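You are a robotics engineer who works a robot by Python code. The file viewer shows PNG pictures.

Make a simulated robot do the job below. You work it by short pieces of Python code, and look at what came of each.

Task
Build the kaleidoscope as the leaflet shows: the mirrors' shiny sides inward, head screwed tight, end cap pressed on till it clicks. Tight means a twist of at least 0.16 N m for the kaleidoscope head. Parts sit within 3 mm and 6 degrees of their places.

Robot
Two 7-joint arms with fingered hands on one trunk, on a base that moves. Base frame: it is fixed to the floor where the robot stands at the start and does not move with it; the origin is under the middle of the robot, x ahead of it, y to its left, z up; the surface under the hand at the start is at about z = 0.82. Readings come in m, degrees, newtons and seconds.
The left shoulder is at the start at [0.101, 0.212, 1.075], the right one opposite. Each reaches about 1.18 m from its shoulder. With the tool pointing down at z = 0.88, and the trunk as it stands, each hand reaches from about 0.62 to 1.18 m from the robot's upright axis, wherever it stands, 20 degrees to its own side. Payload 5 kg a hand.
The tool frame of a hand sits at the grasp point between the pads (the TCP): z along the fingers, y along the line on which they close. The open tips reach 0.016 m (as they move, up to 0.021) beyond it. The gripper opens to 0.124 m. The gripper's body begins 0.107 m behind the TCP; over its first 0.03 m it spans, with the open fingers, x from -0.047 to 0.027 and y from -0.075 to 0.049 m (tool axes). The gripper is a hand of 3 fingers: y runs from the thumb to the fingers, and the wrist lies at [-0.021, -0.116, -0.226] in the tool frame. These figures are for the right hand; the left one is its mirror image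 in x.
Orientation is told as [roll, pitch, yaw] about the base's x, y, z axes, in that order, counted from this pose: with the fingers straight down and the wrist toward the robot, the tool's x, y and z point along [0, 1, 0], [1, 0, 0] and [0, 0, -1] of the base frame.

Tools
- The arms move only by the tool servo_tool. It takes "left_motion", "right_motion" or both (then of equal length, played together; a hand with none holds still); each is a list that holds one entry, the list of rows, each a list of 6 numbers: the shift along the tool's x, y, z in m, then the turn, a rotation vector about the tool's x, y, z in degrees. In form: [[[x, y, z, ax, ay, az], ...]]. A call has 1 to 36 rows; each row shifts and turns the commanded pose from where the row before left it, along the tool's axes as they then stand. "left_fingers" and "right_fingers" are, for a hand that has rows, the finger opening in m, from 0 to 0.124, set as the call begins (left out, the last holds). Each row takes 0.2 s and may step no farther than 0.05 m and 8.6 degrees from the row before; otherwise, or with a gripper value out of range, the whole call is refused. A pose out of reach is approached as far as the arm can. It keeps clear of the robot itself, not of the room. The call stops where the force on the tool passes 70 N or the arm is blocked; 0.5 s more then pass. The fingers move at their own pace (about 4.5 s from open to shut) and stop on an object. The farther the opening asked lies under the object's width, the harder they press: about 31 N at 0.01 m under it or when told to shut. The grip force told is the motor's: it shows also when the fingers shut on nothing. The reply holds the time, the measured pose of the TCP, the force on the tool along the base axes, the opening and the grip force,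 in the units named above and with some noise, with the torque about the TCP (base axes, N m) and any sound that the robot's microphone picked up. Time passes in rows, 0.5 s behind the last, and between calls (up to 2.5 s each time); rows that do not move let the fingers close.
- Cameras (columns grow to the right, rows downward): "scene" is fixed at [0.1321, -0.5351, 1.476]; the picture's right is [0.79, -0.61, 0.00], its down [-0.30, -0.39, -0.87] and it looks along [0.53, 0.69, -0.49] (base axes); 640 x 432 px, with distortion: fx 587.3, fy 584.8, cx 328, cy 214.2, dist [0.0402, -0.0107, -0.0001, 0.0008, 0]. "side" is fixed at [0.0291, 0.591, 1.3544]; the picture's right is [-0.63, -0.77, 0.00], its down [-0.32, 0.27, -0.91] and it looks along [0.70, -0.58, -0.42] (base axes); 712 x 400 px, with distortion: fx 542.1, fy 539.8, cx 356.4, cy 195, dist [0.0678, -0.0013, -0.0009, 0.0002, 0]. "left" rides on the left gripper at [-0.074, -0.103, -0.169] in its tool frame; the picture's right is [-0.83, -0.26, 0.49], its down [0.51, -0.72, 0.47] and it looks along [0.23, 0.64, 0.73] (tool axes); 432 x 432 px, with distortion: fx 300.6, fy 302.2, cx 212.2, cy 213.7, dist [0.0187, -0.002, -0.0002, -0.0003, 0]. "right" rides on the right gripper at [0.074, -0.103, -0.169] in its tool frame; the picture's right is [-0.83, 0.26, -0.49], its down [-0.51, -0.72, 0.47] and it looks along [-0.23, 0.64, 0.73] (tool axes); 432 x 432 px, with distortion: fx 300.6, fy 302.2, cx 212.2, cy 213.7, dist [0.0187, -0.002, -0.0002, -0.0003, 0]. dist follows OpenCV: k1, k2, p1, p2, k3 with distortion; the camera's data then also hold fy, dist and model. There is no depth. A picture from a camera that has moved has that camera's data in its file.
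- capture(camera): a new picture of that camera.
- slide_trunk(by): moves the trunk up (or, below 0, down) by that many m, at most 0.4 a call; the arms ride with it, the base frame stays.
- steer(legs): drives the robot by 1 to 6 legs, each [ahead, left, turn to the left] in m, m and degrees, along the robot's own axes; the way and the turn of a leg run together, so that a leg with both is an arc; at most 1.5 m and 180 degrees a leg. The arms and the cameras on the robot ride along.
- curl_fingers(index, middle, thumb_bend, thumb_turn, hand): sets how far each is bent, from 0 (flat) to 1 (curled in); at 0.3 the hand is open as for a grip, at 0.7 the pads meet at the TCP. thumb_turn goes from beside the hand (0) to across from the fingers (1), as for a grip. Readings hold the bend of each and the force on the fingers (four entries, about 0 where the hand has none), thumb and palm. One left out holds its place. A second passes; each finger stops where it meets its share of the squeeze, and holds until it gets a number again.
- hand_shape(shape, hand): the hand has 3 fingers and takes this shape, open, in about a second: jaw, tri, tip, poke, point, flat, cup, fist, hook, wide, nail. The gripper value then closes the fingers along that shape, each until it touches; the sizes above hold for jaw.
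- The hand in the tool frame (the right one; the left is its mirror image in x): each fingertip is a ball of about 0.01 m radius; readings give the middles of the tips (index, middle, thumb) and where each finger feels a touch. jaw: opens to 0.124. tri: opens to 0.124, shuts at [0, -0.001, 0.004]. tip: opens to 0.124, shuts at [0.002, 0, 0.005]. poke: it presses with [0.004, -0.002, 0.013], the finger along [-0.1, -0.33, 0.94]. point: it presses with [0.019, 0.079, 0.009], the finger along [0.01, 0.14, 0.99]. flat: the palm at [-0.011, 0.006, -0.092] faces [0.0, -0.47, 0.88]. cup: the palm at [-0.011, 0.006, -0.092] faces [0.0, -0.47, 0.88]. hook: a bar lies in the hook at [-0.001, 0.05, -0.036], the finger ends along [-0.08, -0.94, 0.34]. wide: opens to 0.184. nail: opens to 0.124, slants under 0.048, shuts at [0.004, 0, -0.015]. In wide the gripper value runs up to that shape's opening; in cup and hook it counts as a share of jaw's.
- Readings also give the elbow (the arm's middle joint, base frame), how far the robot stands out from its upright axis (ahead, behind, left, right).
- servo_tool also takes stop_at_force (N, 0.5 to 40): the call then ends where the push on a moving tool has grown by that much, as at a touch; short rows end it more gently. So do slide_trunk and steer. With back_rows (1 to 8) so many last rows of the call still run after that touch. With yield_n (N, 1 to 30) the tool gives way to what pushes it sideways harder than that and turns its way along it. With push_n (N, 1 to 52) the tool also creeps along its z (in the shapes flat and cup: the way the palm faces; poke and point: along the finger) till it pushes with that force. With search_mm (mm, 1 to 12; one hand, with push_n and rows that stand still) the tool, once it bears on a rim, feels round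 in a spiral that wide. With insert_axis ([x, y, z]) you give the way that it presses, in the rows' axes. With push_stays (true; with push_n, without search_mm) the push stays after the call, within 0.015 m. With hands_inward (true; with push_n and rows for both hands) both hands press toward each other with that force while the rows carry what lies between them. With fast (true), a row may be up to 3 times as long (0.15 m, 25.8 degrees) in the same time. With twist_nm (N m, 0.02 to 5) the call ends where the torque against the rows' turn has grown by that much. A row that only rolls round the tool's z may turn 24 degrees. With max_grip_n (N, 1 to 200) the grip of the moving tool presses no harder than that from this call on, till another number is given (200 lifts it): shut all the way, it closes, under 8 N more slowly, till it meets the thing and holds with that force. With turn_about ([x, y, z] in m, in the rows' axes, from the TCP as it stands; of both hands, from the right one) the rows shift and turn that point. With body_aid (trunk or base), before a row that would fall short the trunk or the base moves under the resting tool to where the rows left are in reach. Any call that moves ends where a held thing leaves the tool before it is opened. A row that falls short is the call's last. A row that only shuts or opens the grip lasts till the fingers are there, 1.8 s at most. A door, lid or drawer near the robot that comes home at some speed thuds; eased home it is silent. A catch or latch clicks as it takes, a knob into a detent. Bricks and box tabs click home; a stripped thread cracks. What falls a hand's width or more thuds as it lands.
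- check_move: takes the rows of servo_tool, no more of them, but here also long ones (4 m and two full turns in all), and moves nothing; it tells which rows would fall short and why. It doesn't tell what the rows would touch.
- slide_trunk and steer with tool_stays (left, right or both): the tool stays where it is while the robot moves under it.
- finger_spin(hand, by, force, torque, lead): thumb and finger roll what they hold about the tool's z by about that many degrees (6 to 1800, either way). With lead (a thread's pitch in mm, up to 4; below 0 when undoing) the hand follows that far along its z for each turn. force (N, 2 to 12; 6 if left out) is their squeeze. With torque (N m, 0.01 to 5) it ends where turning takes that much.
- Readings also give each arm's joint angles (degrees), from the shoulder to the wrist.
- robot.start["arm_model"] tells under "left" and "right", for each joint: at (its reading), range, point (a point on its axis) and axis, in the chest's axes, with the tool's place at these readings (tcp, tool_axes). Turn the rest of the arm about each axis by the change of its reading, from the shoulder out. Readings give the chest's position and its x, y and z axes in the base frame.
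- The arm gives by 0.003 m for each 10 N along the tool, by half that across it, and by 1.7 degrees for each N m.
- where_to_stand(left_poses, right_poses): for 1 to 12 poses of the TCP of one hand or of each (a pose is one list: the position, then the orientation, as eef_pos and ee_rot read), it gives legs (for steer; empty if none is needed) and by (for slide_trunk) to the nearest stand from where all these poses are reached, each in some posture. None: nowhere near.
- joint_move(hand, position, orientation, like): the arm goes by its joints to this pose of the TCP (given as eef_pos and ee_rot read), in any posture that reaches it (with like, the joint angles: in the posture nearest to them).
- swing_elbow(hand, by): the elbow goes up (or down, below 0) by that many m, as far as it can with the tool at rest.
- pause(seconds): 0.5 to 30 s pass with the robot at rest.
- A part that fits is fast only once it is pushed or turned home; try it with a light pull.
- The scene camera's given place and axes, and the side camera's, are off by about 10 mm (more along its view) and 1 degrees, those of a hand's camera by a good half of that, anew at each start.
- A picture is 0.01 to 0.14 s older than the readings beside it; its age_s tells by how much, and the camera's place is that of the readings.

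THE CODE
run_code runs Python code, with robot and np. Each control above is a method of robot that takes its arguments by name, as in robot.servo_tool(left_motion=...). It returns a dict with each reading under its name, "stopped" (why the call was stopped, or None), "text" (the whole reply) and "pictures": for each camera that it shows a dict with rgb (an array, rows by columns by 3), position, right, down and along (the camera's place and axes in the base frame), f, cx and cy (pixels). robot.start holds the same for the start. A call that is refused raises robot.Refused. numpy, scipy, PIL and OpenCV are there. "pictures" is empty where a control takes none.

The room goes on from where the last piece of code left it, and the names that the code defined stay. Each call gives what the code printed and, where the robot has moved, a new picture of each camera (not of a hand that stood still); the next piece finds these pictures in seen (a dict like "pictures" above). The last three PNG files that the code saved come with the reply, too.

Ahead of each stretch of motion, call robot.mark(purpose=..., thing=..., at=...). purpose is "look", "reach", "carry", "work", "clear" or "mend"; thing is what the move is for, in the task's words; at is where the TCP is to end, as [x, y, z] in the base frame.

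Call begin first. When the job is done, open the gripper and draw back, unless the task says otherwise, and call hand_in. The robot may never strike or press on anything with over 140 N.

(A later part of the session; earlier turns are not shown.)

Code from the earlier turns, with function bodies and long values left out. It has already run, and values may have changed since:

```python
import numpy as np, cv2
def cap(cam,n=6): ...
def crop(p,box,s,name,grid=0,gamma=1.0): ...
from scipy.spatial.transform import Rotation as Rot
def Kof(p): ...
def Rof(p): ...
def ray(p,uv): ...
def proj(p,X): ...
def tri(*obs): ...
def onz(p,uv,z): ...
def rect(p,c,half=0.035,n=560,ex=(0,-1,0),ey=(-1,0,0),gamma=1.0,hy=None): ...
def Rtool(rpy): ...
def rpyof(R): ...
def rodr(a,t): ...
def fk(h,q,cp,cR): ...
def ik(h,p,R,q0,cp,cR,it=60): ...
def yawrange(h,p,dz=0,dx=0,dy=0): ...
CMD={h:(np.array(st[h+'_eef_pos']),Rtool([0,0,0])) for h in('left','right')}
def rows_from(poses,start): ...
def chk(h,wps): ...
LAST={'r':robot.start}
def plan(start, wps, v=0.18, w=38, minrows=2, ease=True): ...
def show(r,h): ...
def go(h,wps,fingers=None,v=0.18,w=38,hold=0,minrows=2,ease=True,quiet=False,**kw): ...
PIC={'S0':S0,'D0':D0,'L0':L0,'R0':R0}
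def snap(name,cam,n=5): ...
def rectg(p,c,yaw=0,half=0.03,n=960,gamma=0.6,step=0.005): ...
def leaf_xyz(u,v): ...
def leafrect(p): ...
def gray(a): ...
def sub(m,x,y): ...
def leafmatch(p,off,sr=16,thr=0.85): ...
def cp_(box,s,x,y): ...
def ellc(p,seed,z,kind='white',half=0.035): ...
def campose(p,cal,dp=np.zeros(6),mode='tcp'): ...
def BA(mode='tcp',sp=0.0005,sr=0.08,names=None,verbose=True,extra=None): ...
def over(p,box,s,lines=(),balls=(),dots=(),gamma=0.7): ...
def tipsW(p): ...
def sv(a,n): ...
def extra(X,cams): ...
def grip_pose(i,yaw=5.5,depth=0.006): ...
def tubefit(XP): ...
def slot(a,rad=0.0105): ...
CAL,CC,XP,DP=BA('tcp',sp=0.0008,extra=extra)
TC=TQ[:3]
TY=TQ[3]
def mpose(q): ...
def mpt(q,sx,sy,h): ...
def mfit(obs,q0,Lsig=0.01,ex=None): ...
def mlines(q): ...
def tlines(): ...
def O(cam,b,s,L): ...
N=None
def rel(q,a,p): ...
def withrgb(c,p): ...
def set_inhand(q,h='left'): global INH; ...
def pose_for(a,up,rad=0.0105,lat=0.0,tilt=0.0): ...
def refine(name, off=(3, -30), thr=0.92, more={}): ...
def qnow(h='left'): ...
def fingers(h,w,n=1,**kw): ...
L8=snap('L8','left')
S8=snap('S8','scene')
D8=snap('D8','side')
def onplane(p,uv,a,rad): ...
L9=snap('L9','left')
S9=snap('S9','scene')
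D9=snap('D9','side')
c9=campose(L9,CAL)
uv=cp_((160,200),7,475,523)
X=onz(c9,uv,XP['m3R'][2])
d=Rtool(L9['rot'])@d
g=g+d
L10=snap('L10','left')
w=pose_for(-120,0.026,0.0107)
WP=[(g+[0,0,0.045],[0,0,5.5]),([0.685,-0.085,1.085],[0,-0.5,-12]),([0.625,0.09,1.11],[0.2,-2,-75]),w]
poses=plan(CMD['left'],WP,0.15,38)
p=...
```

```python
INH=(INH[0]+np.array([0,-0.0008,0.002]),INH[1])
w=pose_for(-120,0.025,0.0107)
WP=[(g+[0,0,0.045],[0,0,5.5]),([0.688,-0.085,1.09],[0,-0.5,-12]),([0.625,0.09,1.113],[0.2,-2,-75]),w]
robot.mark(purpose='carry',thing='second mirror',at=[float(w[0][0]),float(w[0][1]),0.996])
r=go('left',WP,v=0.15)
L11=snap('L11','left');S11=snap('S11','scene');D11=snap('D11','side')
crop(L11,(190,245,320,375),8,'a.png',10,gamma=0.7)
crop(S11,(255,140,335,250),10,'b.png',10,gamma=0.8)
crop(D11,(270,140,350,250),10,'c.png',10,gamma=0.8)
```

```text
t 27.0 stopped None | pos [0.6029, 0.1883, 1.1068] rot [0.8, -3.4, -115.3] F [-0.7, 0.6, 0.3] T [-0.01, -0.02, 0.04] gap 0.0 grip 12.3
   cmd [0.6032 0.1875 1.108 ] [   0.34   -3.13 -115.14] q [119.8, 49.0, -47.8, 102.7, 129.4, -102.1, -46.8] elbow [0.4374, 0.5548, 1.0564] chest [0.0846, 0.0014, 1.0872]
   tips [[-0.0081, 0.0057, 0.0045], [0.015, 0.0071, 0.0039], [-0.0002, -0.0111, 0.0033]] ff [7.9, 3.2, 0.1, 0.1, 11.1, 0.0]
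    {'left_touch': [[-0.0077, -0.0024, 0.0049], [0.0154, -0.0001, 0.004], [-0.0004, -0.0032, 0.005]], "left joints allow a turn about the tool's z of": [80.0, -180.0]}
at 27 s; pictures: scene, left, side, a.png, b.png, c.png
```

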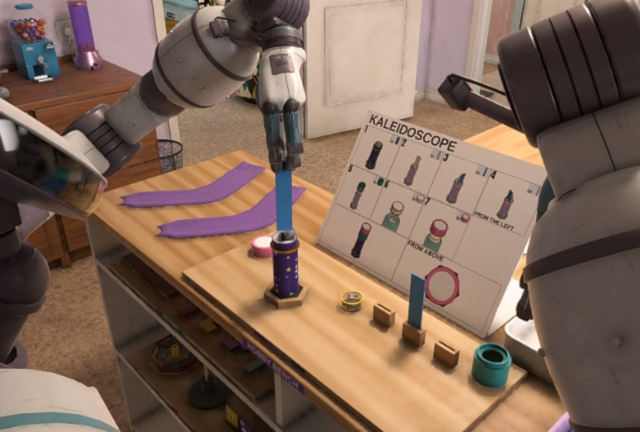

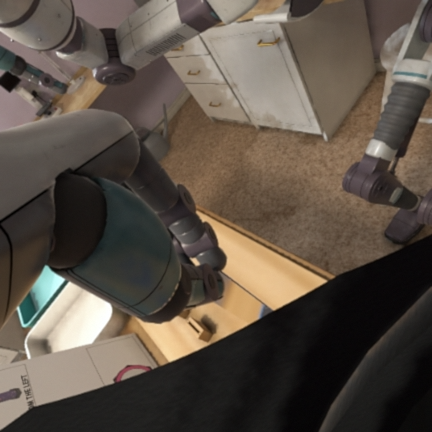

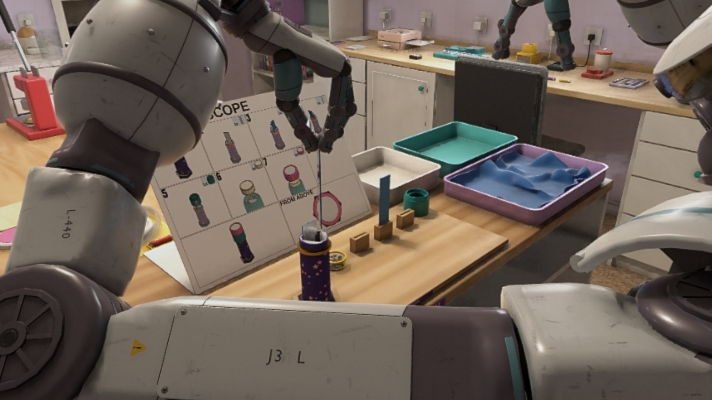

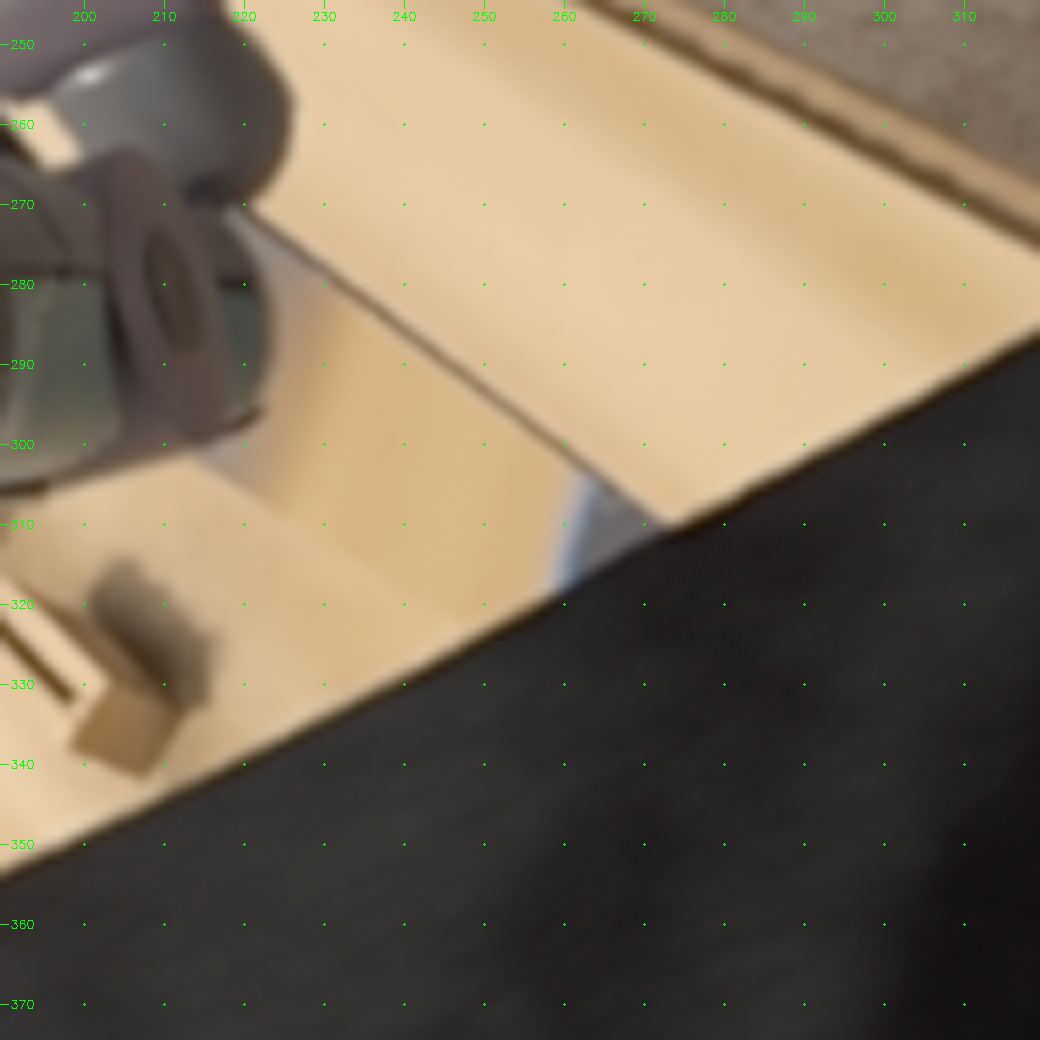

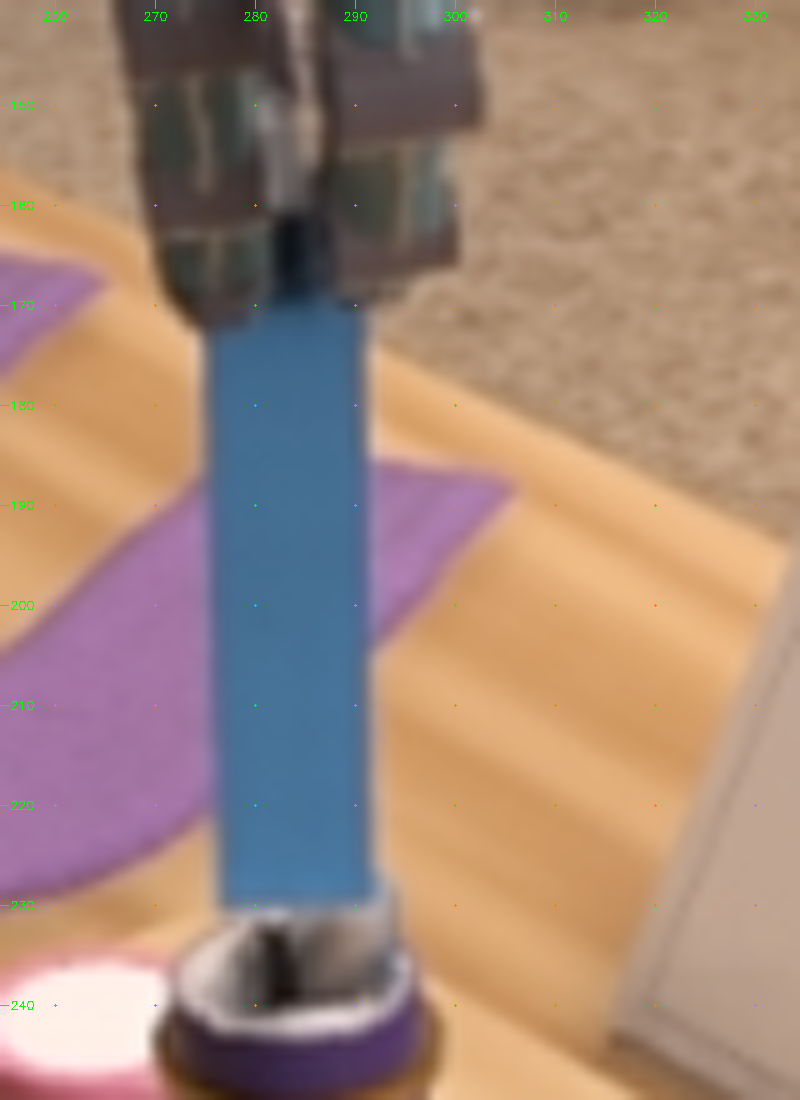

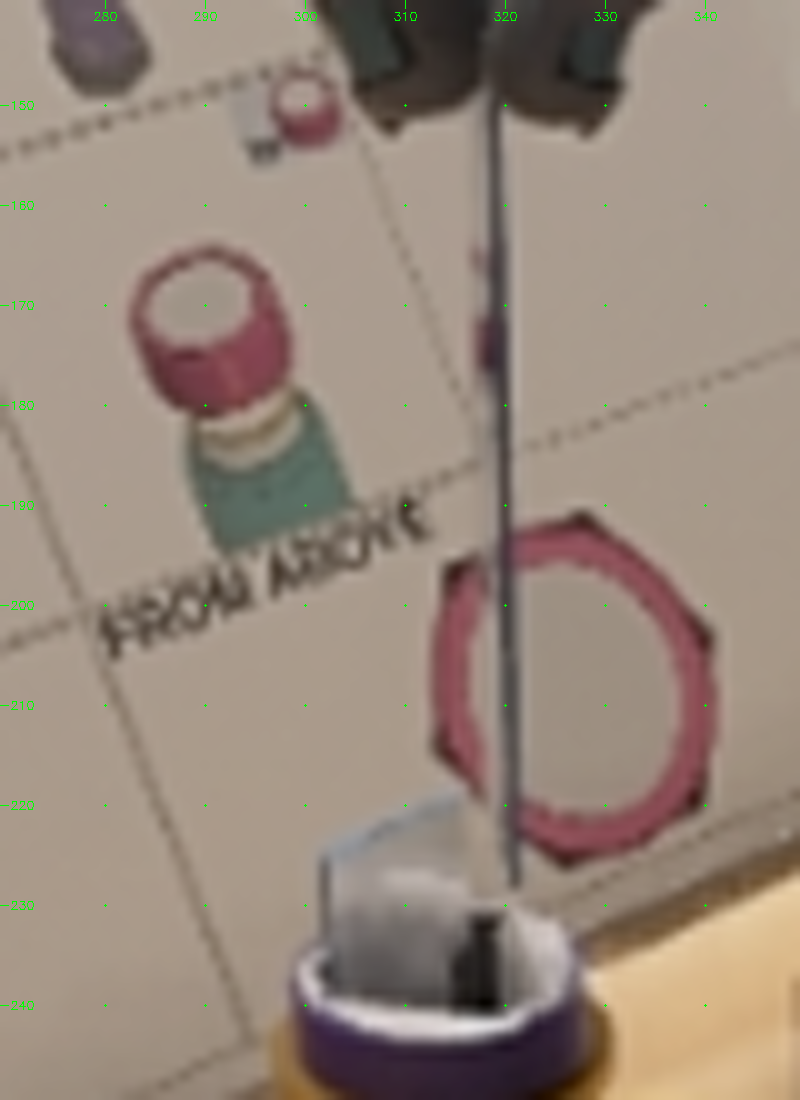

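```python
def edge_row(p,y,x0,hw=2,rows=3):
    # sub-pixel step edge near x0, by area
    x=int(round(x0));a=p['f32'][y-rows//2:y+rows//2+1,x-hw-1:x+hw+2].mean(0);A,B=a[0],a[-1];d=B-A
    f=((a[1:-1]-A)@d)/(d@d);return (x+hw+0.5-f.sum(),y)
def line_row(p,y,x0,rows=3,ch=0):
    x=int(round(x0));a=p['f32'][y-rows//2:y+rows//2+1,x-2:x+3,ch].mean(0);i=np.argmin(a[1:-1])+1
    return (x-2+i+(a[i-1]-a[i+1])/(2*(a[i-1]-2*a[i]+a[i+1])),y)
cS,cD=CC['S0'],CC['D0']
obs=[(cS,edge_row(S11,y,x),0,-1,N) for y,x in((178,275),(198,275.4),(212,275.8),(226,276.2))]+[(cS,edge_row(S11,y,x),0,1,N) for y,x in((180,291.2),(195,291.4),(212,291.7),(223,291.9))]
obs+=[(cD,line_row(D11,y,x),0.3,-1,N) for y,x in((157,319),(182,319.8),(205,320.4),(214,320.7))]
print([o[1] for o in obs])
obs+=O(cS,(255,140),10,[(217,909,1,-1,0),(375,902,1,1,0)])+O(cD,(270,140),10,[(516,888,0,-1,0)])
ex=lambda q:[(q[5]-(-115.3+1.5))/1.0]
q=mfit(obs,qnow(),Lsig=0.0005,ex=ex);rel(q,-120,L11)
c11=campose(L11,CAL)
obs2=obs+O(c11,(190,245),8,[(280,241,0,-1,N),(560,448,0,-1,N),(200,465,-1,1,N),(450,618,-1,1,N)])
q2=mfit(obs2,qnow(),Lsig=0.0005,ex=ex);rel(q2,-120,L11)
# tube centre as the fixed cameras see it
for nm,c,p,ys in(('S',cS,PIC['S0'],(262,270,278)),('D',cD,PIC['D0'],(274,280,285))):
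    for y in ys:
        zz=np.linspace(0.84,0.96,100);P_=proj(c,np.c_[np.full(100,TC[0]),np.full(100,TC[1]),zz]);xc=np.interp(y,P_[::-1,1],P_[::-1,0]);hw=12.3 if nm=='S' else 14.3
        a,b=edge_row(p,y,xc-hw)[0],edge_row(p,y,xc+hw)[0];print(nm,y,round(xc,2),round((a+b)/2,2),round(b-a,2))
print('mirror 1 top-left',Rot.from_euler('z',-TY,degrees=True).apply(tri((cD,cp_((270,140),10,326,853)),(cS,cp_((255,200),10,294,227)))[0]-TC))
sv(over(c11,(190,245,320,375),8,mlines(q)),'a.png')
sv(np.hstack([over(withrgb(cS,S11),(260,160,310,260),10,mlines(q)+tlines()),over(withrgb(cD,D11),(285,160,335,260),10,mlines(q)+tlines())]),'c.png')
```

```text
[(np.float64(275.0205679859634), 178), (np.float64(275.3578009308536), 198), (np.float64(275.85249448145845), 212), (np.float64(276.2352367248331), 226), (np.float64(291.17507347810005), 180), (np.float64(291.37710899525484), 195), (np.float64(291.6868148127938), 212), (np.float64(291.782197401203), 223), (np.float64(319.01258045640725), 157), (np.float64(319.7952380952381), 182), (np.float64(320.3332009531374), 205), (np.float64(320.7507788161994), 214)]
mirror [   0.6074    0.1894    0.9781   -0.7352    0.3499 -114.4101    0.129 ] res [-0.3 -1.1 -0.6 -0.5  0.4  0.5  0.9  0.8  0.   0.1 -0.5  0.1  0.6  0.8 -0.4 -0.5 -0.3 -0.1  0.  -0.6]
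  sd [0.0004 0.0004 0.0008 0.2927 0.2831 1.2064 0.0005]
bottom (radial, lateral, up) mm [ 8.6 -1.  18.7] top [  9.4   0.6 147.7] yaw err -0.1
in tool: bottom [ 0.0019 -0.0105  0.1284] top [ 0.0053 -0.0021 -0.0003]
mirror [   0.6073    0.189     0.9782   -0.4316    0.5549 -116.5403    0.129 ] res [ 0.9 -0.3 -0.2 -0.5  1.2  0.9  1.   0.6 -1.3 -0.6 -0.7  0.1  0.6  0.7 -0.3 -0.3 -0.4 -0.2  0.3  1.8  0.9 -0.4 -0.  -2.7]
  sd [0.0002 0.0004 0.0007 0.2429 0.343  0.8555 0.0005]
bottom (radial, lateral, up) mm [ 9.  -1.  18.9] top [ 10.3  -0.1 147.9] yaw err -2.2
in tool: bottom [ 0.0019 -0.0101  0.1282] top [ 0.0046 -0.0012 -0.0004]
S 262 285.07 285.07 24.5
S 270 285.35 285.13 24.23
S 278 285.63 285.65 24.61
D 274 315.27 315.02 28.71
D 280 315.51 315.35 28.55
D 285 315.7 315.65 28.28
mirror 1 top-left [0.0104 0.0126 0.0193]
at 27 s; pictures: a.png, c.png
```

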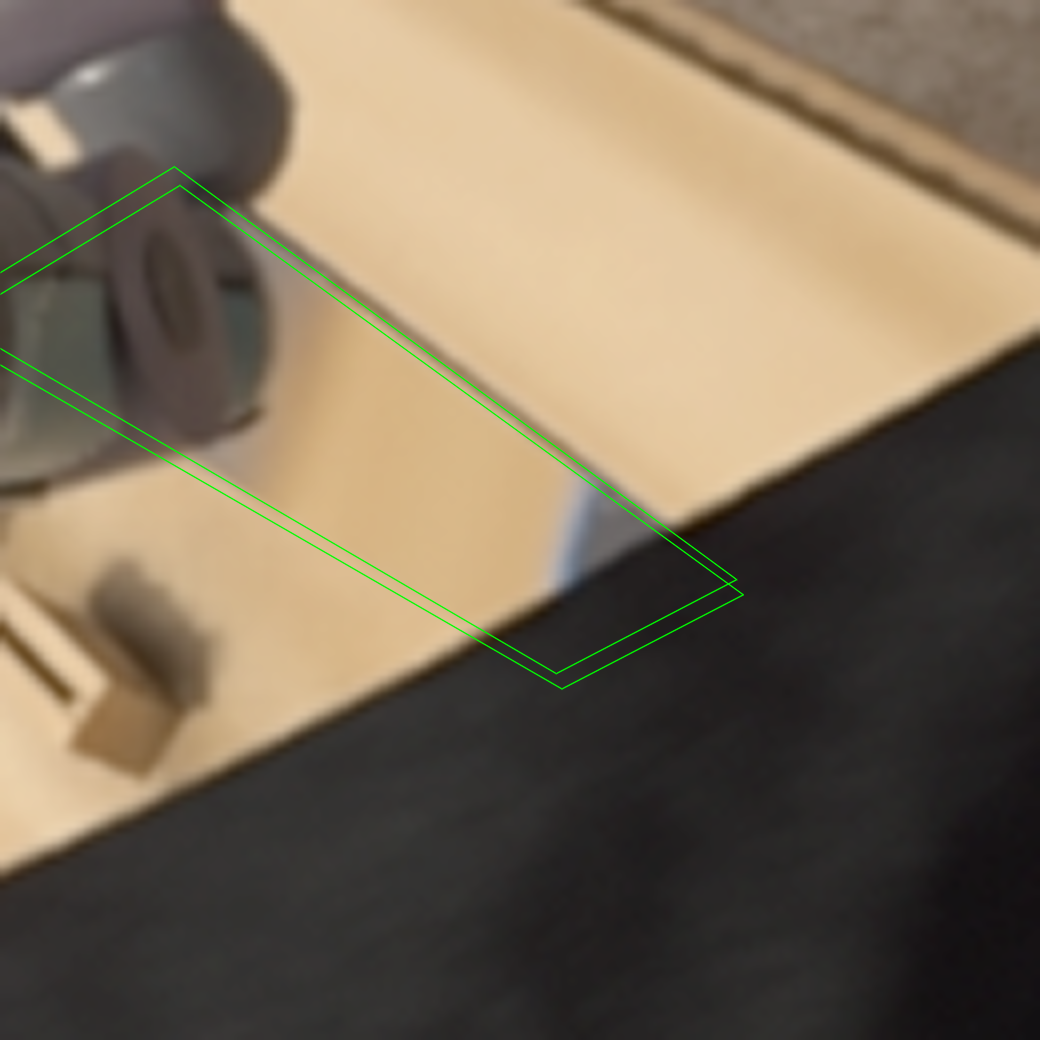

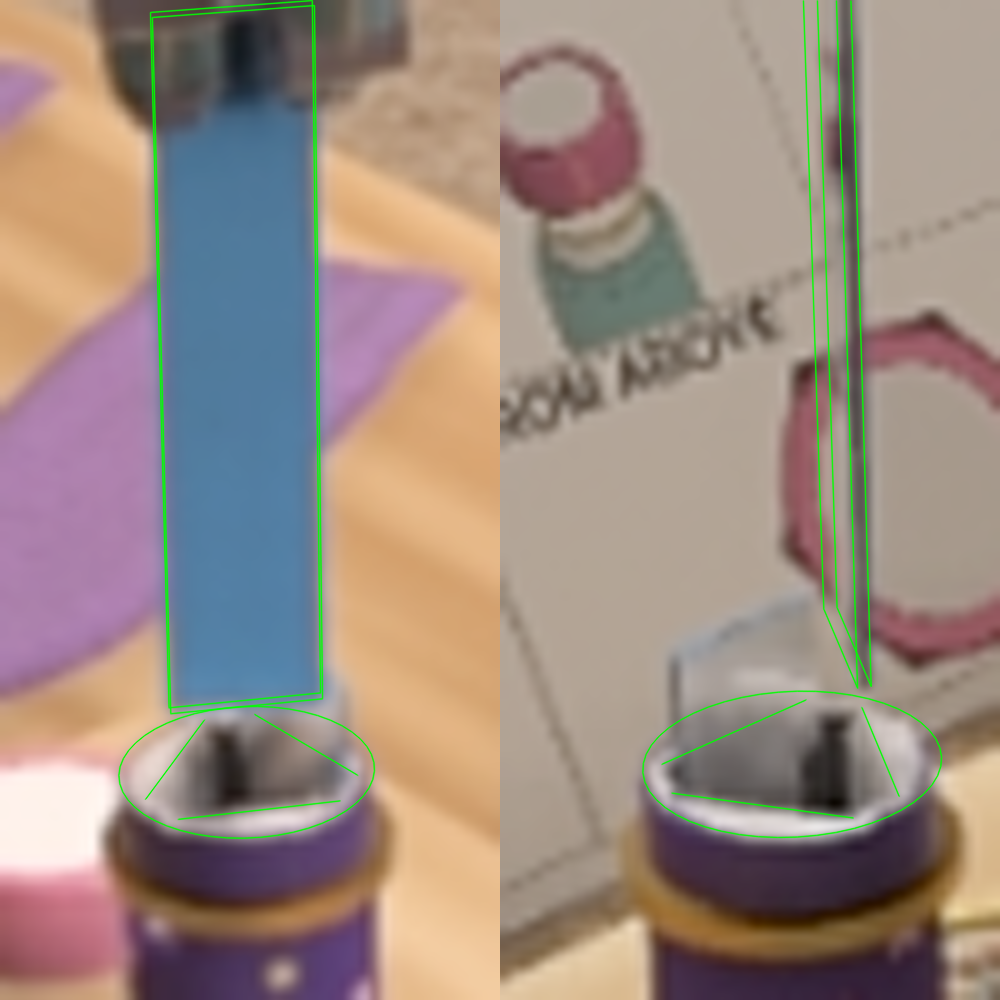

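```python
qq=(q+q2)/2;qq[5]=-114.8;set_inhand(qq)
WP=[pose_for(-120,0.011,0.0106),pose_for(-120,-0.004,0.0106),pose_for(-120,-0.103,0.0104)];print(WP)
r=go('left',WP,v=0.025,stop_at_force=3.5)
L12=snap('L12','left');S12=snap('S12','scene');D12=snap('D12','side')
crop(L12,(160,220,320,380),6,'a.png',gamma=0.7)
sv(np.hstack([over(withrgb(CC['S0'],S12),(255,170,315,270),10),over(withrgb(CC['D0'],D12),(280,170,340,270),10)]),'c.png')
```

```text
[(array([0.6026, 0.1869, 1.1001]), array([   0.9309,   -3.5767, -114.7027])), (array([0.6026, 0.1869, 1.0851]), array([   0.9309,   -3.5767, -114.7027])), (array([0.6027, 0.1871, 0.9861]), array([   0.9309,   -3.5767, -114.7027]))]
t 32.6 stopped None | pos [0.6023, 0.1872, 0.9859] rot [0.9, -3.3, -114.8] F [0.4, 0.9, 0.1] T [0.0, 0.0, 0.02] gap 0.0 grip 11.5
   cmd [0.6027 0.1871 0.9861] [   0.93   -3.58 -114.7 ] q [108.9, 53.7, -50.0, 109.4, 123.0, -94.7, -53.5] elbow [0.3981, 0.5822, 1.0004] chest [0.0846, 0.0014, 1.0874]
   tips [[-0.0081, 0.0057, 0.0045], [0.0152, 0.0077, 0.0035], [-0.0002, -0.0111, 0.0033]] ff [8.1, 2.6, 0.0, 0.0, 11.1, 0.0]
    {'left_touch': [[-0.0076, -0.0015, 0.0056], [0.015, 0.0004, 0.0042], [-0.0004, -0.0026, 0.0045]], "left joints allow a turn about the tool's z of": [120.0, -220.0]}
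at 33 s; pictures: scene, left, side, a.png, c.png
```

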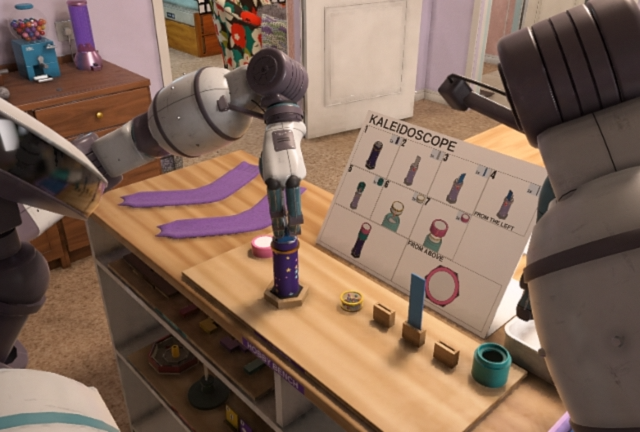

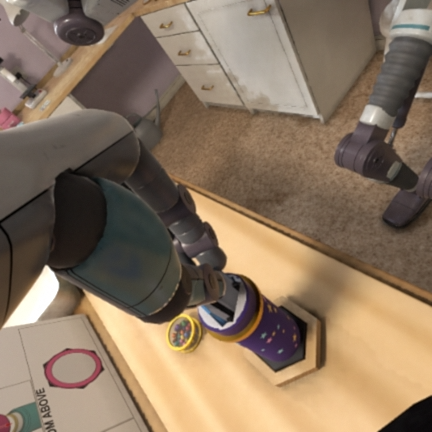

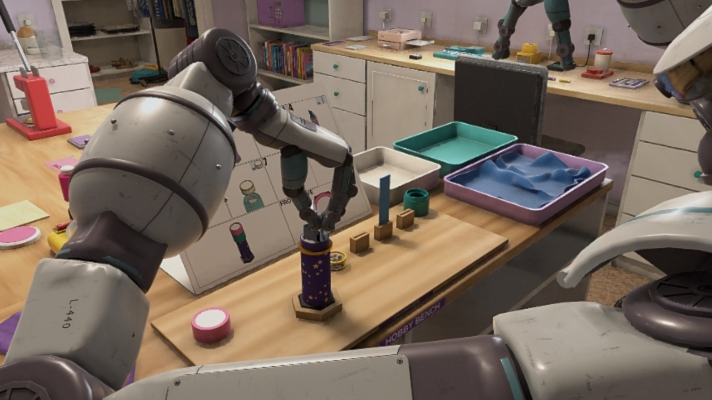

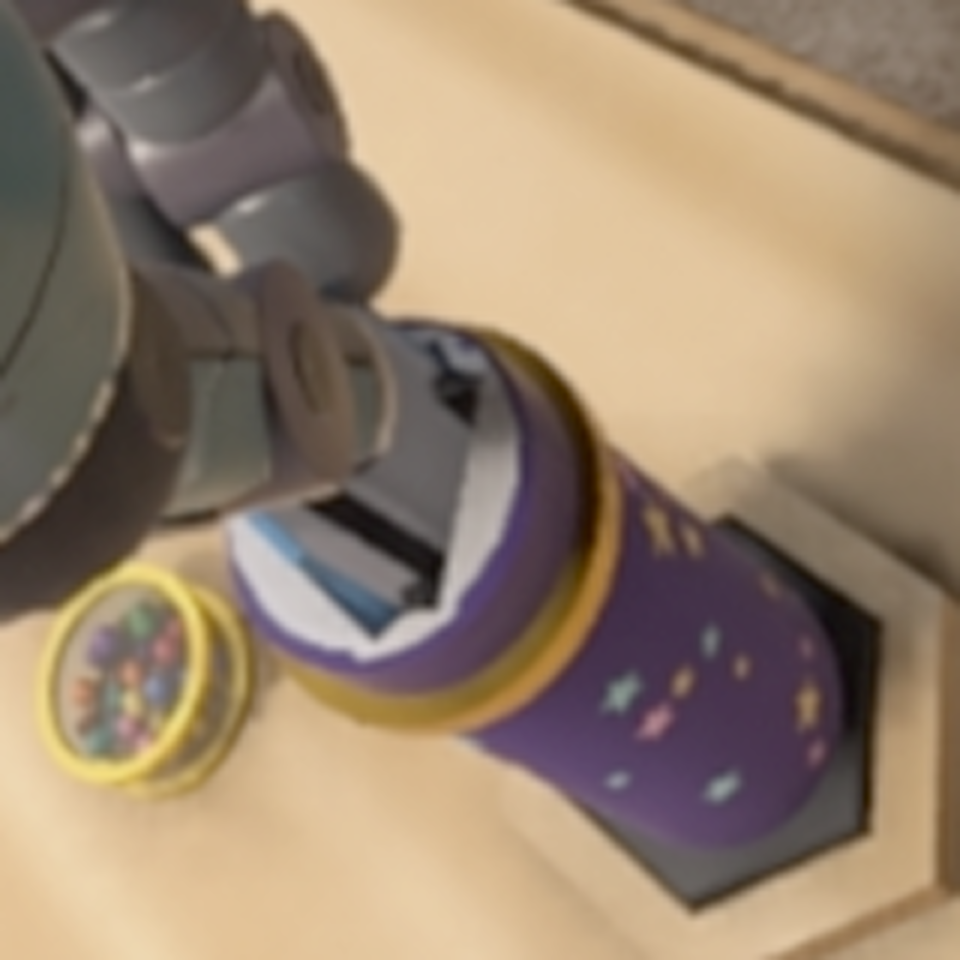

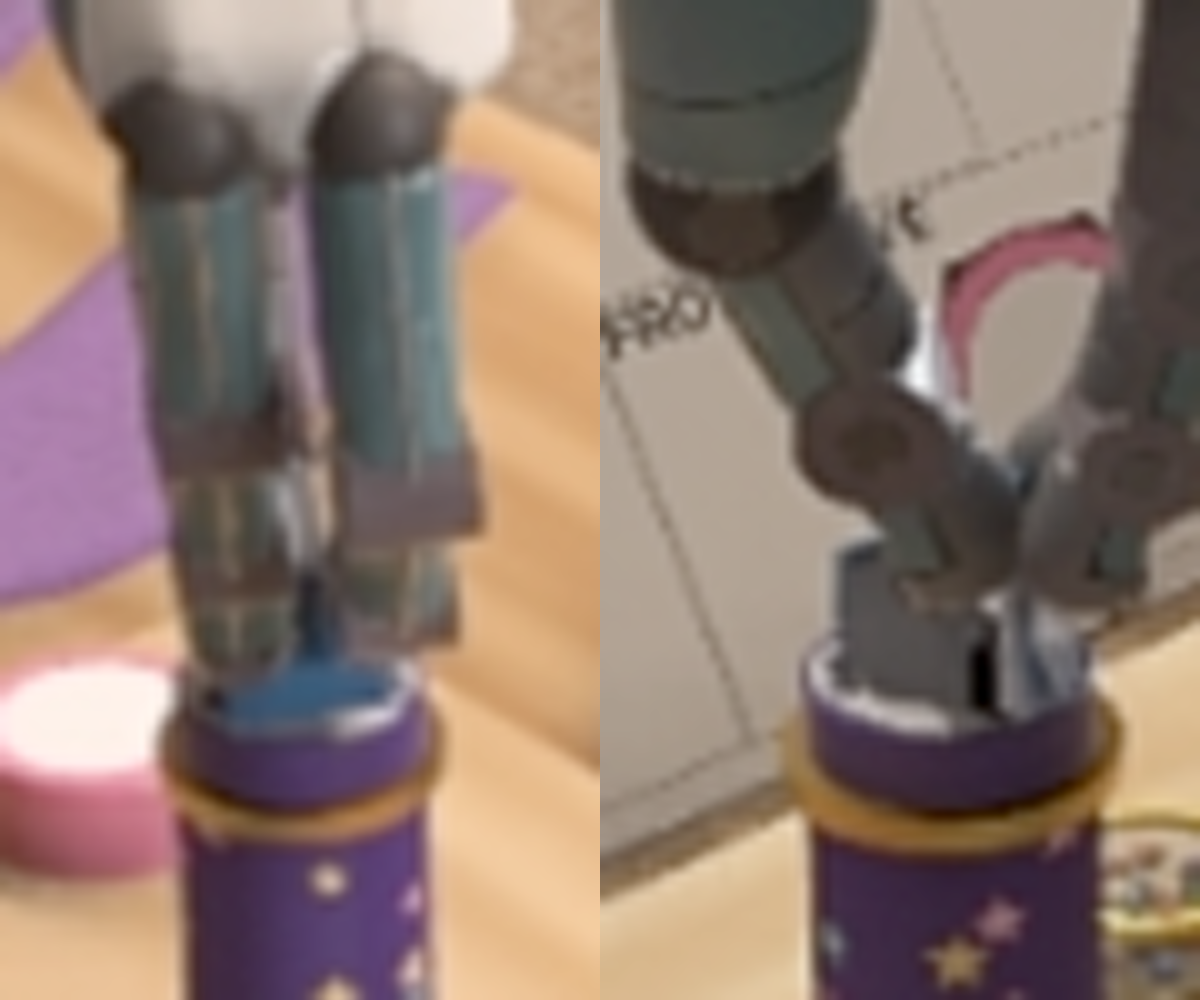

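```python
p=CMD['left'][0]
robot.mark(purpose='clear',thing='second mirror',at=[float(p[0]),float(p[1]),1.012])
r=fingers('left',0.014)
g=grip_pose(2,depth=0.007);print(g)
robot.mark(purpose='reach',thing='third mirror',at=list(map(float,g)))
r=go('left',[(p+[0,0,0.026],[0.5,-3,-113]),([0.67,0.06,1.018],[0,-1,-45]),(g+[0,0,0.03],[0,0,5.5])],fingers=0.022,v=0.15,w=40)
L13=snap('L13','left');S13=snap('S13','scene');D13=snap('D13','side')
crop(L13,(160,200,330,350),7,'a.png',10,gamma=0.7)
sv(np.hstack([over(withrgb(CC['S0'],S13),(255,200,315,320),10,tlines()),over(withrgb(CC['D0'],D13),(280,200,340,320),10,tlines())]),'c.png')
```

```text
t 34.2 stopped None | pos [0.6022, 0.1871, 0.986] rot [0.9, -3.3, -114.8] F [0.2, -0.4, -0.5] T [0.0, -0.01, 0.0] gap 0.0152 grip 0.0
   cmd [0.6027 0.1871 0.9861] [   0.93   -3.58 -114.7 ] q [108.9, 53.7, -50.0, 109.4, 123.1, -94.7, -53.5] elbow [0.3981, 0.5822, 1.0004] chest [0.0846, 0.0013, 1.0874]
   tips [[-0.008, 0.017, 0.0055], [0.0145, 0.0159, 0.0055], [0.0004, -0.0188, 0.0033]] ff [0.0, 0.0, 0.0, 0.0, 0.1, 0.0]
    {'left_mean force': [-0.06, 0.12, 0.0], 'right_mean force': [-0.15, 0.23, 0.07], "left joints allow a turn about the tool's z of": [120.0, -220.0]}
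[ 0.7095 -0.0328  0.9558]
t 38.7 stopped None | pos [0.708, -0.0335, 0.9862] rot [0.1, 0.0, 5.9] F [-1.2, 0.0, -0.5] T [-0.01, -0.05, -0.01] gap 0.0227 grip 0.0
   cmd [ 0.7095 -0.0328  0.9858] [0.  0.  5.5] q [128.6, 27.6, -75.1, 114.4, 60.3, -103.2, 84.6] elbow [0.5398, 0.4011, 1.1011] chest [0.0836, -0.0, 1.0892]
   tips [[-0.0095, 0.0206, 0.0055], [0.0164, 0.0203, 0.0046], [0.0004, -0.0212, 0.0034]] ff [0.0, 0.0, 0.0, 0.0, 0.0, 0.1]
    {"left joints allow a turn about the tool's z of": [240.0, -110.0]}
at 39 s; pictures: scene, left, side, a.png, c.png
```

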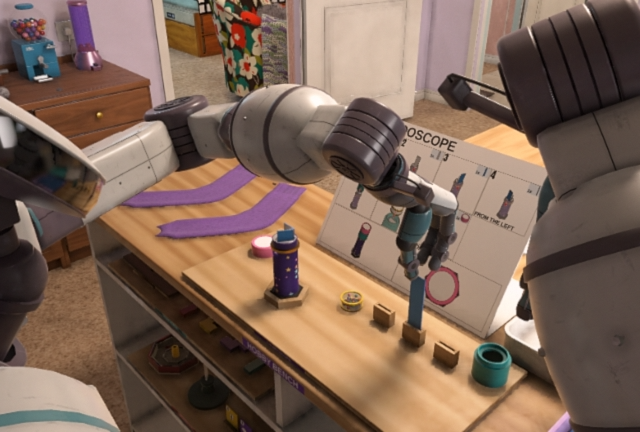

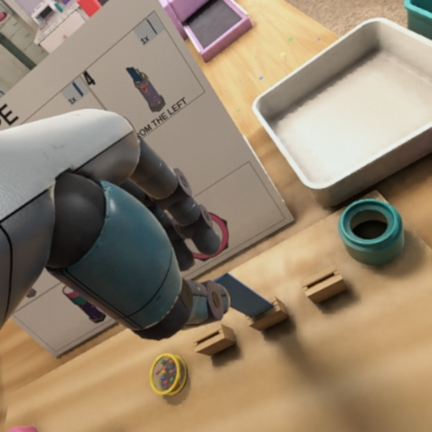

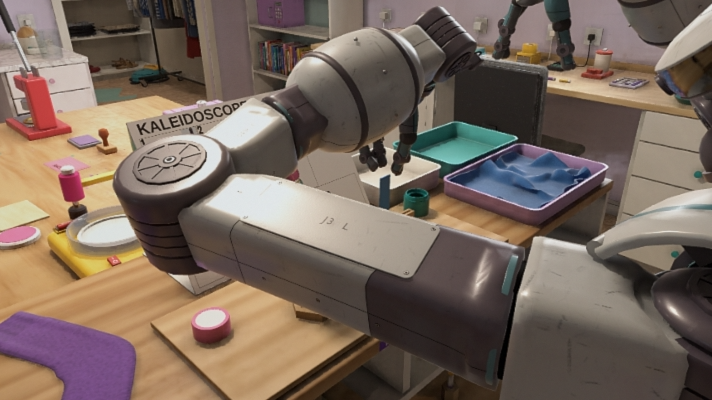

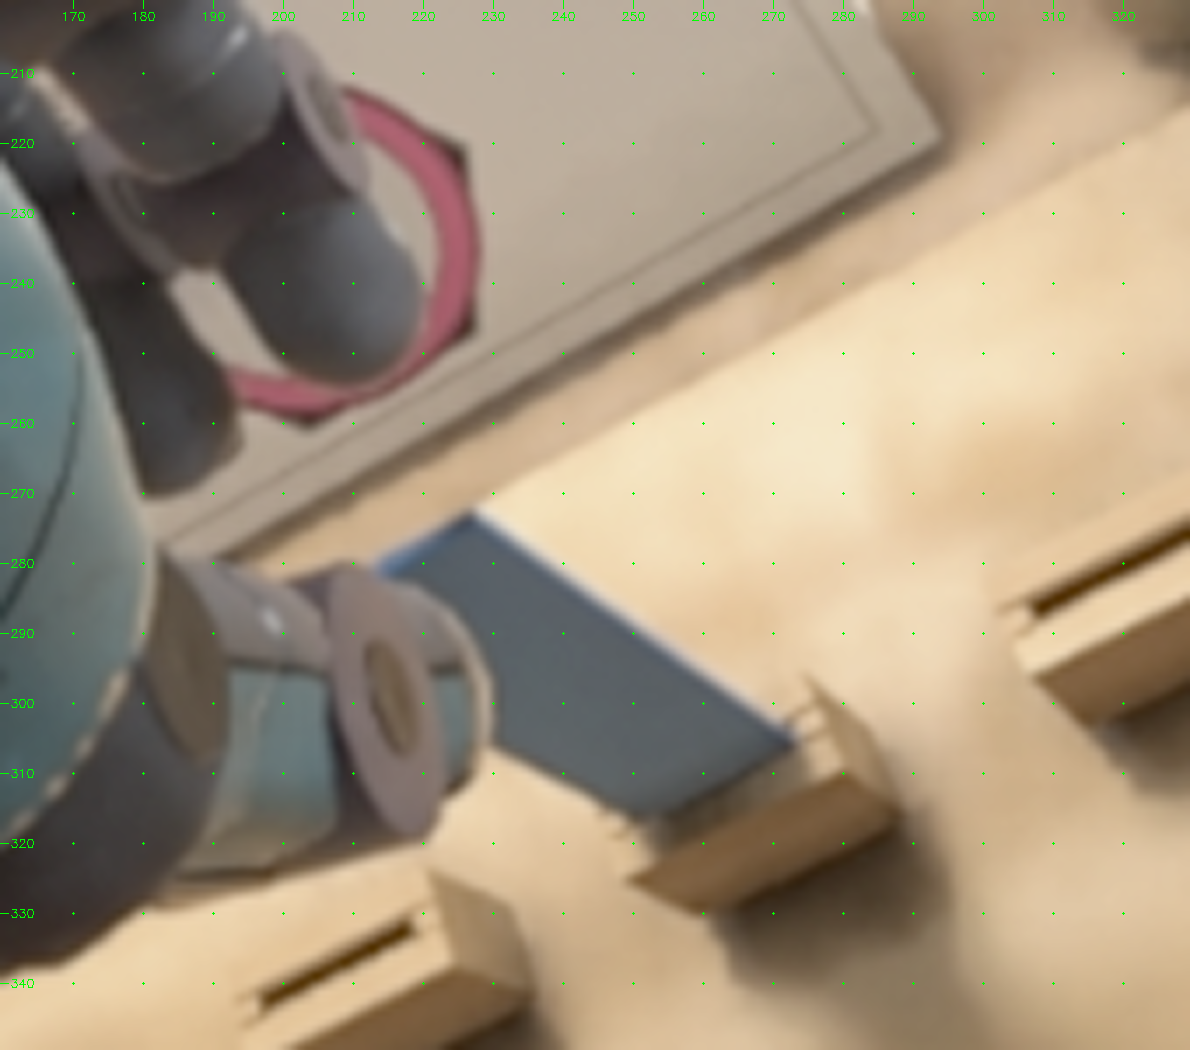

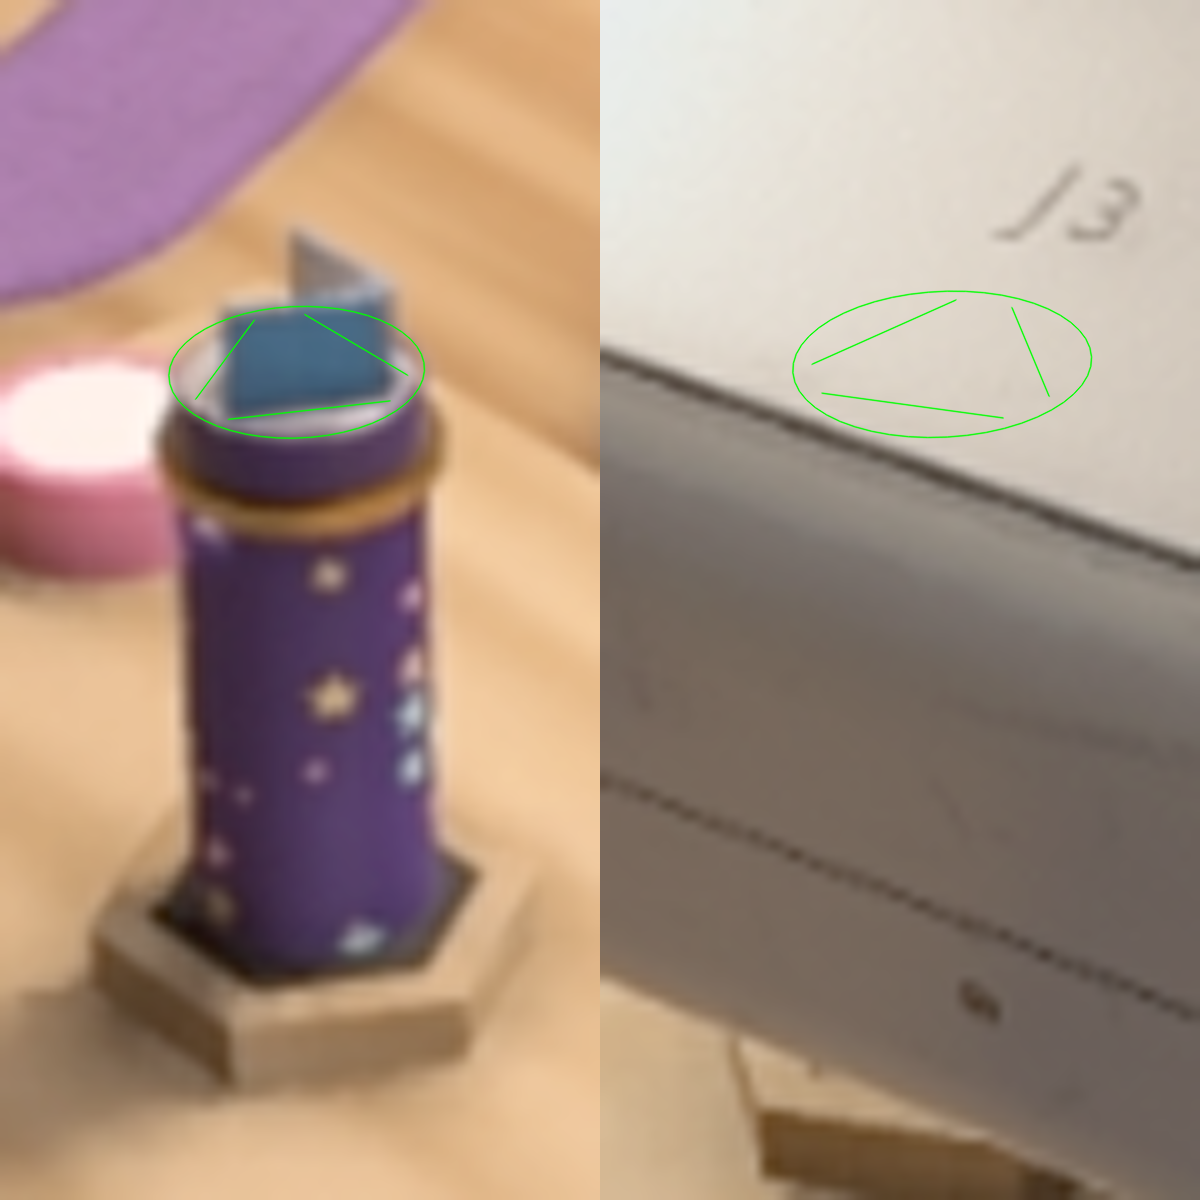

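```python
c13=campose(L13,CAL);uv=cp_((160,200),7,474,511)
X=onz(c13,uv,XP['m2R'][2]);print(X,XP['m2R'],'in tool',Rtool(L13['rot']).T@(X-L13['tcp']))
d=Rtool(L13['rot']).T@(X-L13['tcp'])-np.array([-0.0099,-0.0005,0]);d[2]=0;d=Rtool(L13['rot'])@d;d[2]=0;print('corr',d)
assert np.linalg.norm(d)<0.004
g=g+0.6*d
r=go('left',[(g,[0,0,5.5])],v=0.08)
r=fingers('left',0.0,2,max_grip_n=12)
L14=snap('L14','left')
crop(L14,(160,200,330,350),7,'a.png',10,gamma=0.7)
```

```text
[ 0.7106 -0.0422  0.9634] [ 0.7098 -0.0428  0.9634] in tool [-0.0089  0.0017  0.0228]
corr [0.0021 0.0012 0.    ]
t 39.7 stopped None | pos [0.7086, -0.0326, 0.9551] rot [0.1, 0.0, 5.8] F [0.1, 0.6, -0.2] T [-0.01, -0.01, 0.02] gap 0.0227 grip 0.2
   cmd [ 0.7108 -0.032   0.9558] [0.  0.  5.5] q [126.2, 28.0, -76.3, 115.3, 57.6, -102.0, 85.2] elbow [0.5388, 0.4065, 1.0831] chest [0.0837, -0.0001, 1.0891]
   tips [[-0.0095, 0.0206, 0.0055], [0.0164, 0.0203, 0.0046], [0.0004, -0.0212, 0.0034]] ff [0.0, 0.1, 0.0, 0.0, 0.1, 0.1]
    {"left joints allow a turn about the tool's z of": [240.0, -120.0]}
t 41.4 stopped None | pos [0.7086, -0.0326, 0.9552] rot [0.0, 0.0, 5.7] F [1.0, -0.1, -0.2] T [-0.02, 0.04, -0.01] gap 0.0003 grip 12.0
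   cmd [ 0.7108 -0.032   0.9558] [0.  0.  5.5] q [126.2, 28.0, -76.3, 115.3, 57.6, -102.0, 85.2] elbow [0.5388, 0.4065, 1.0831] chest [0.0838, -0.0001, 1.0891]
   tips [[-0.0076, 0.0061, 0.0038], [0.016, 0.0067, 0.0055], [-0.0008, -0.0111, 0.0029]] ff [6.2, 3.6, 0.1, 0.0, 9.6, 0.0]
    {'left_mean force': [0.2, -0.07, 0.25], 'left_touch': [[-0.0084, -0.002, 0.005], [0.0152, -0.0008, 0.005], [0.0004, -0.0024, 0.0026]], 'right_mean force': [-0.15, -0.18, -0.04], "left joints allow a turn about the tool's z of": [240.0, -120.0]}
at 41 s; pictures: scene, left, side, a.png
```

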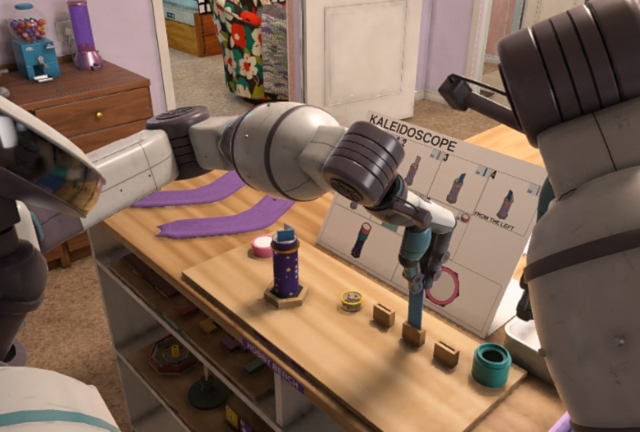

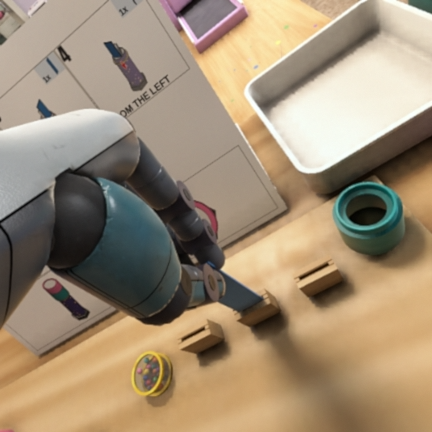

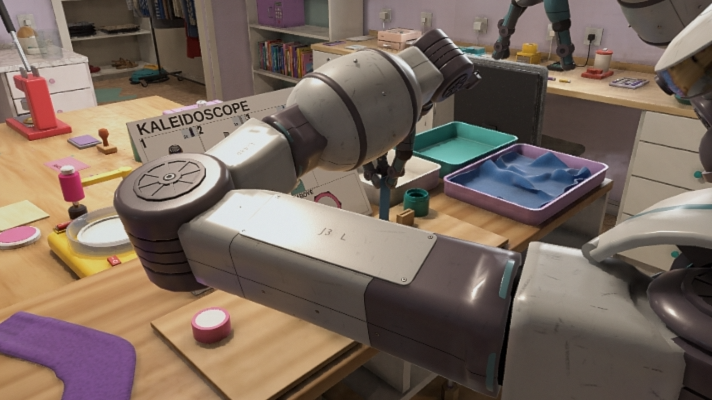

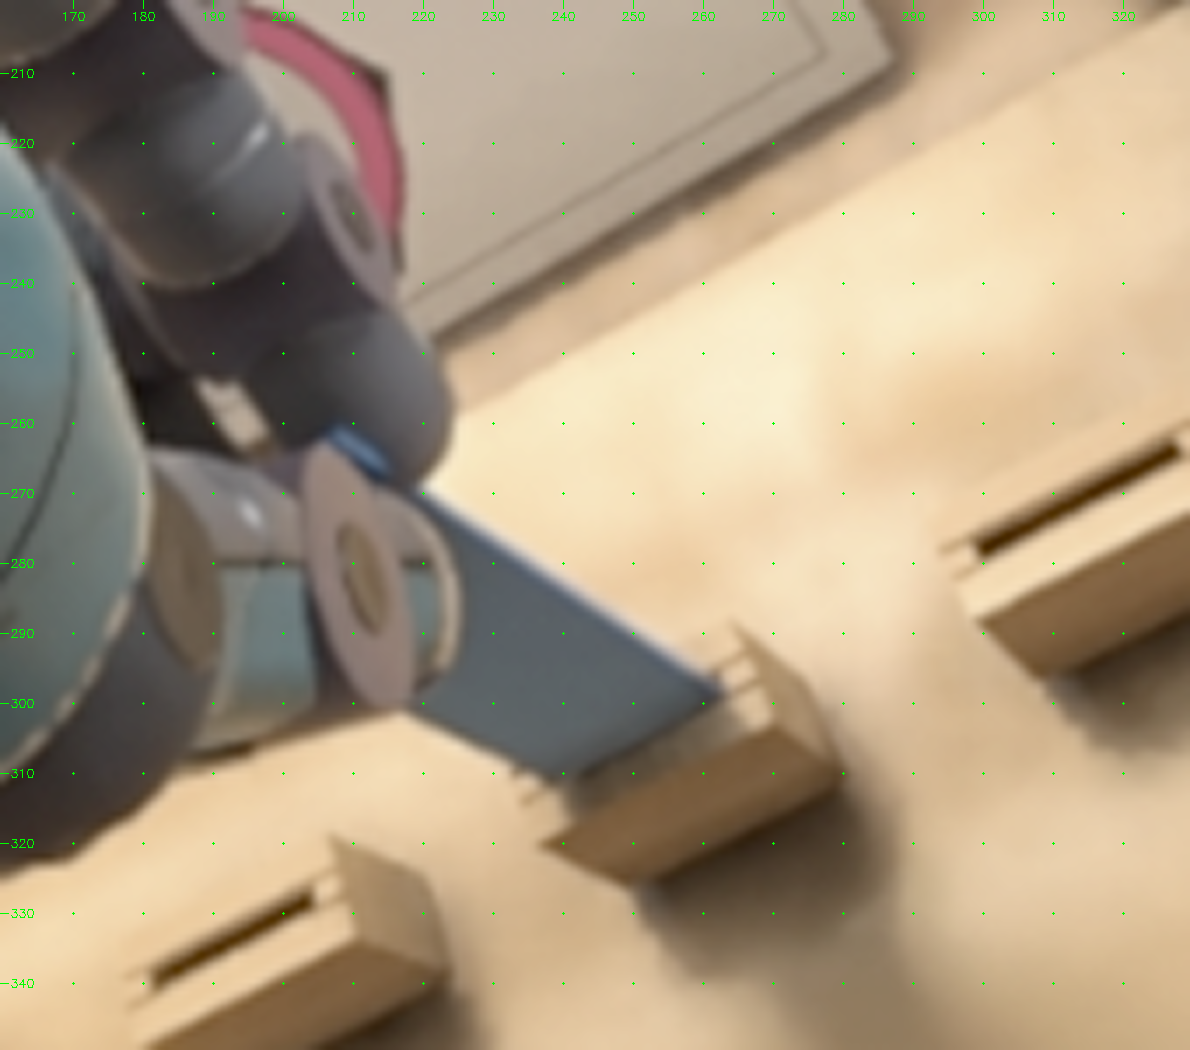

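```python
Rm=Rot.from_euler('ZYX',[0.5,3.3,-0.4],degrees=True).as_matrix()@Rot.from_euler('z',180,degrees=True).as_matrix()
INH=(np.array([0.003,-0.0092,0.1225]),Rtool([0,0,0]).T@Rm)
w=pose_for(120,0.028,0.0107);print(w)
WP=[(g+[0,0,0.045],[0,0,5.5]),([0.66,0.09,1.105],[0.2,-2,-28]),w]
robot.mark(purpose='carry',thing='third mirror',at=[float(w[0][0]),float(w[0][1]),0.996])
r=go('left',WP,v=0.13)
L15=snap('L15','left');S15=snap('S15','scene');D15=snap('D15','side')
crop(L15,(190,245,320,375),8,'a.png',10,gamma=0.7)
crop(S15,(255,140,335,250),10,'b.png',10,gamma=0.8)
crop(D15,(270,140,350,250),10,'c.png',10,gamma=0.8)
```

```text
(array([0.6037, 0.2015, 1.1101]), array([  0.4295,  -3.2963, -54.8475]))
t 44.9 stopped None | pos [0.6025, 0.2011, 1.1101] rot [0.4, -3.3, -55.1] F [0.0, -1.4, -0.2] T [-0.02, 0.03, -0.03] gap 0.0 grip 11.9
   cmd [0.6037 0.2015 1.1101] [  0.43  -3.3  -54.85] q [124.3, 63.6, -51.5, 120.4, 104.5, -81.4, 5.7] elbow [0.3404, 0.6291, 1.0861] chest [0.0843, -0.0014, 1.087]
   tips [[-0.0074, 0.0069, 0.0051], [0.0162, 0.0065, 0.0053], [-0.0002, -0.0115, 0.0026]] ff [6.7, 3.3, 0.0, 0.0, 10.0, 0.0]
    {'left_touch': [[-0.008, -0.0013, 0.0041], [0.0153, -0.0024, 0.0042], [-0.0002, -0.003, 0.0039]], "left joints allow a turn about the tool's z of": [140.0, -120.0]}
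at 45 s; pictures: scene, left, side, a.png, b.png, c.png
```

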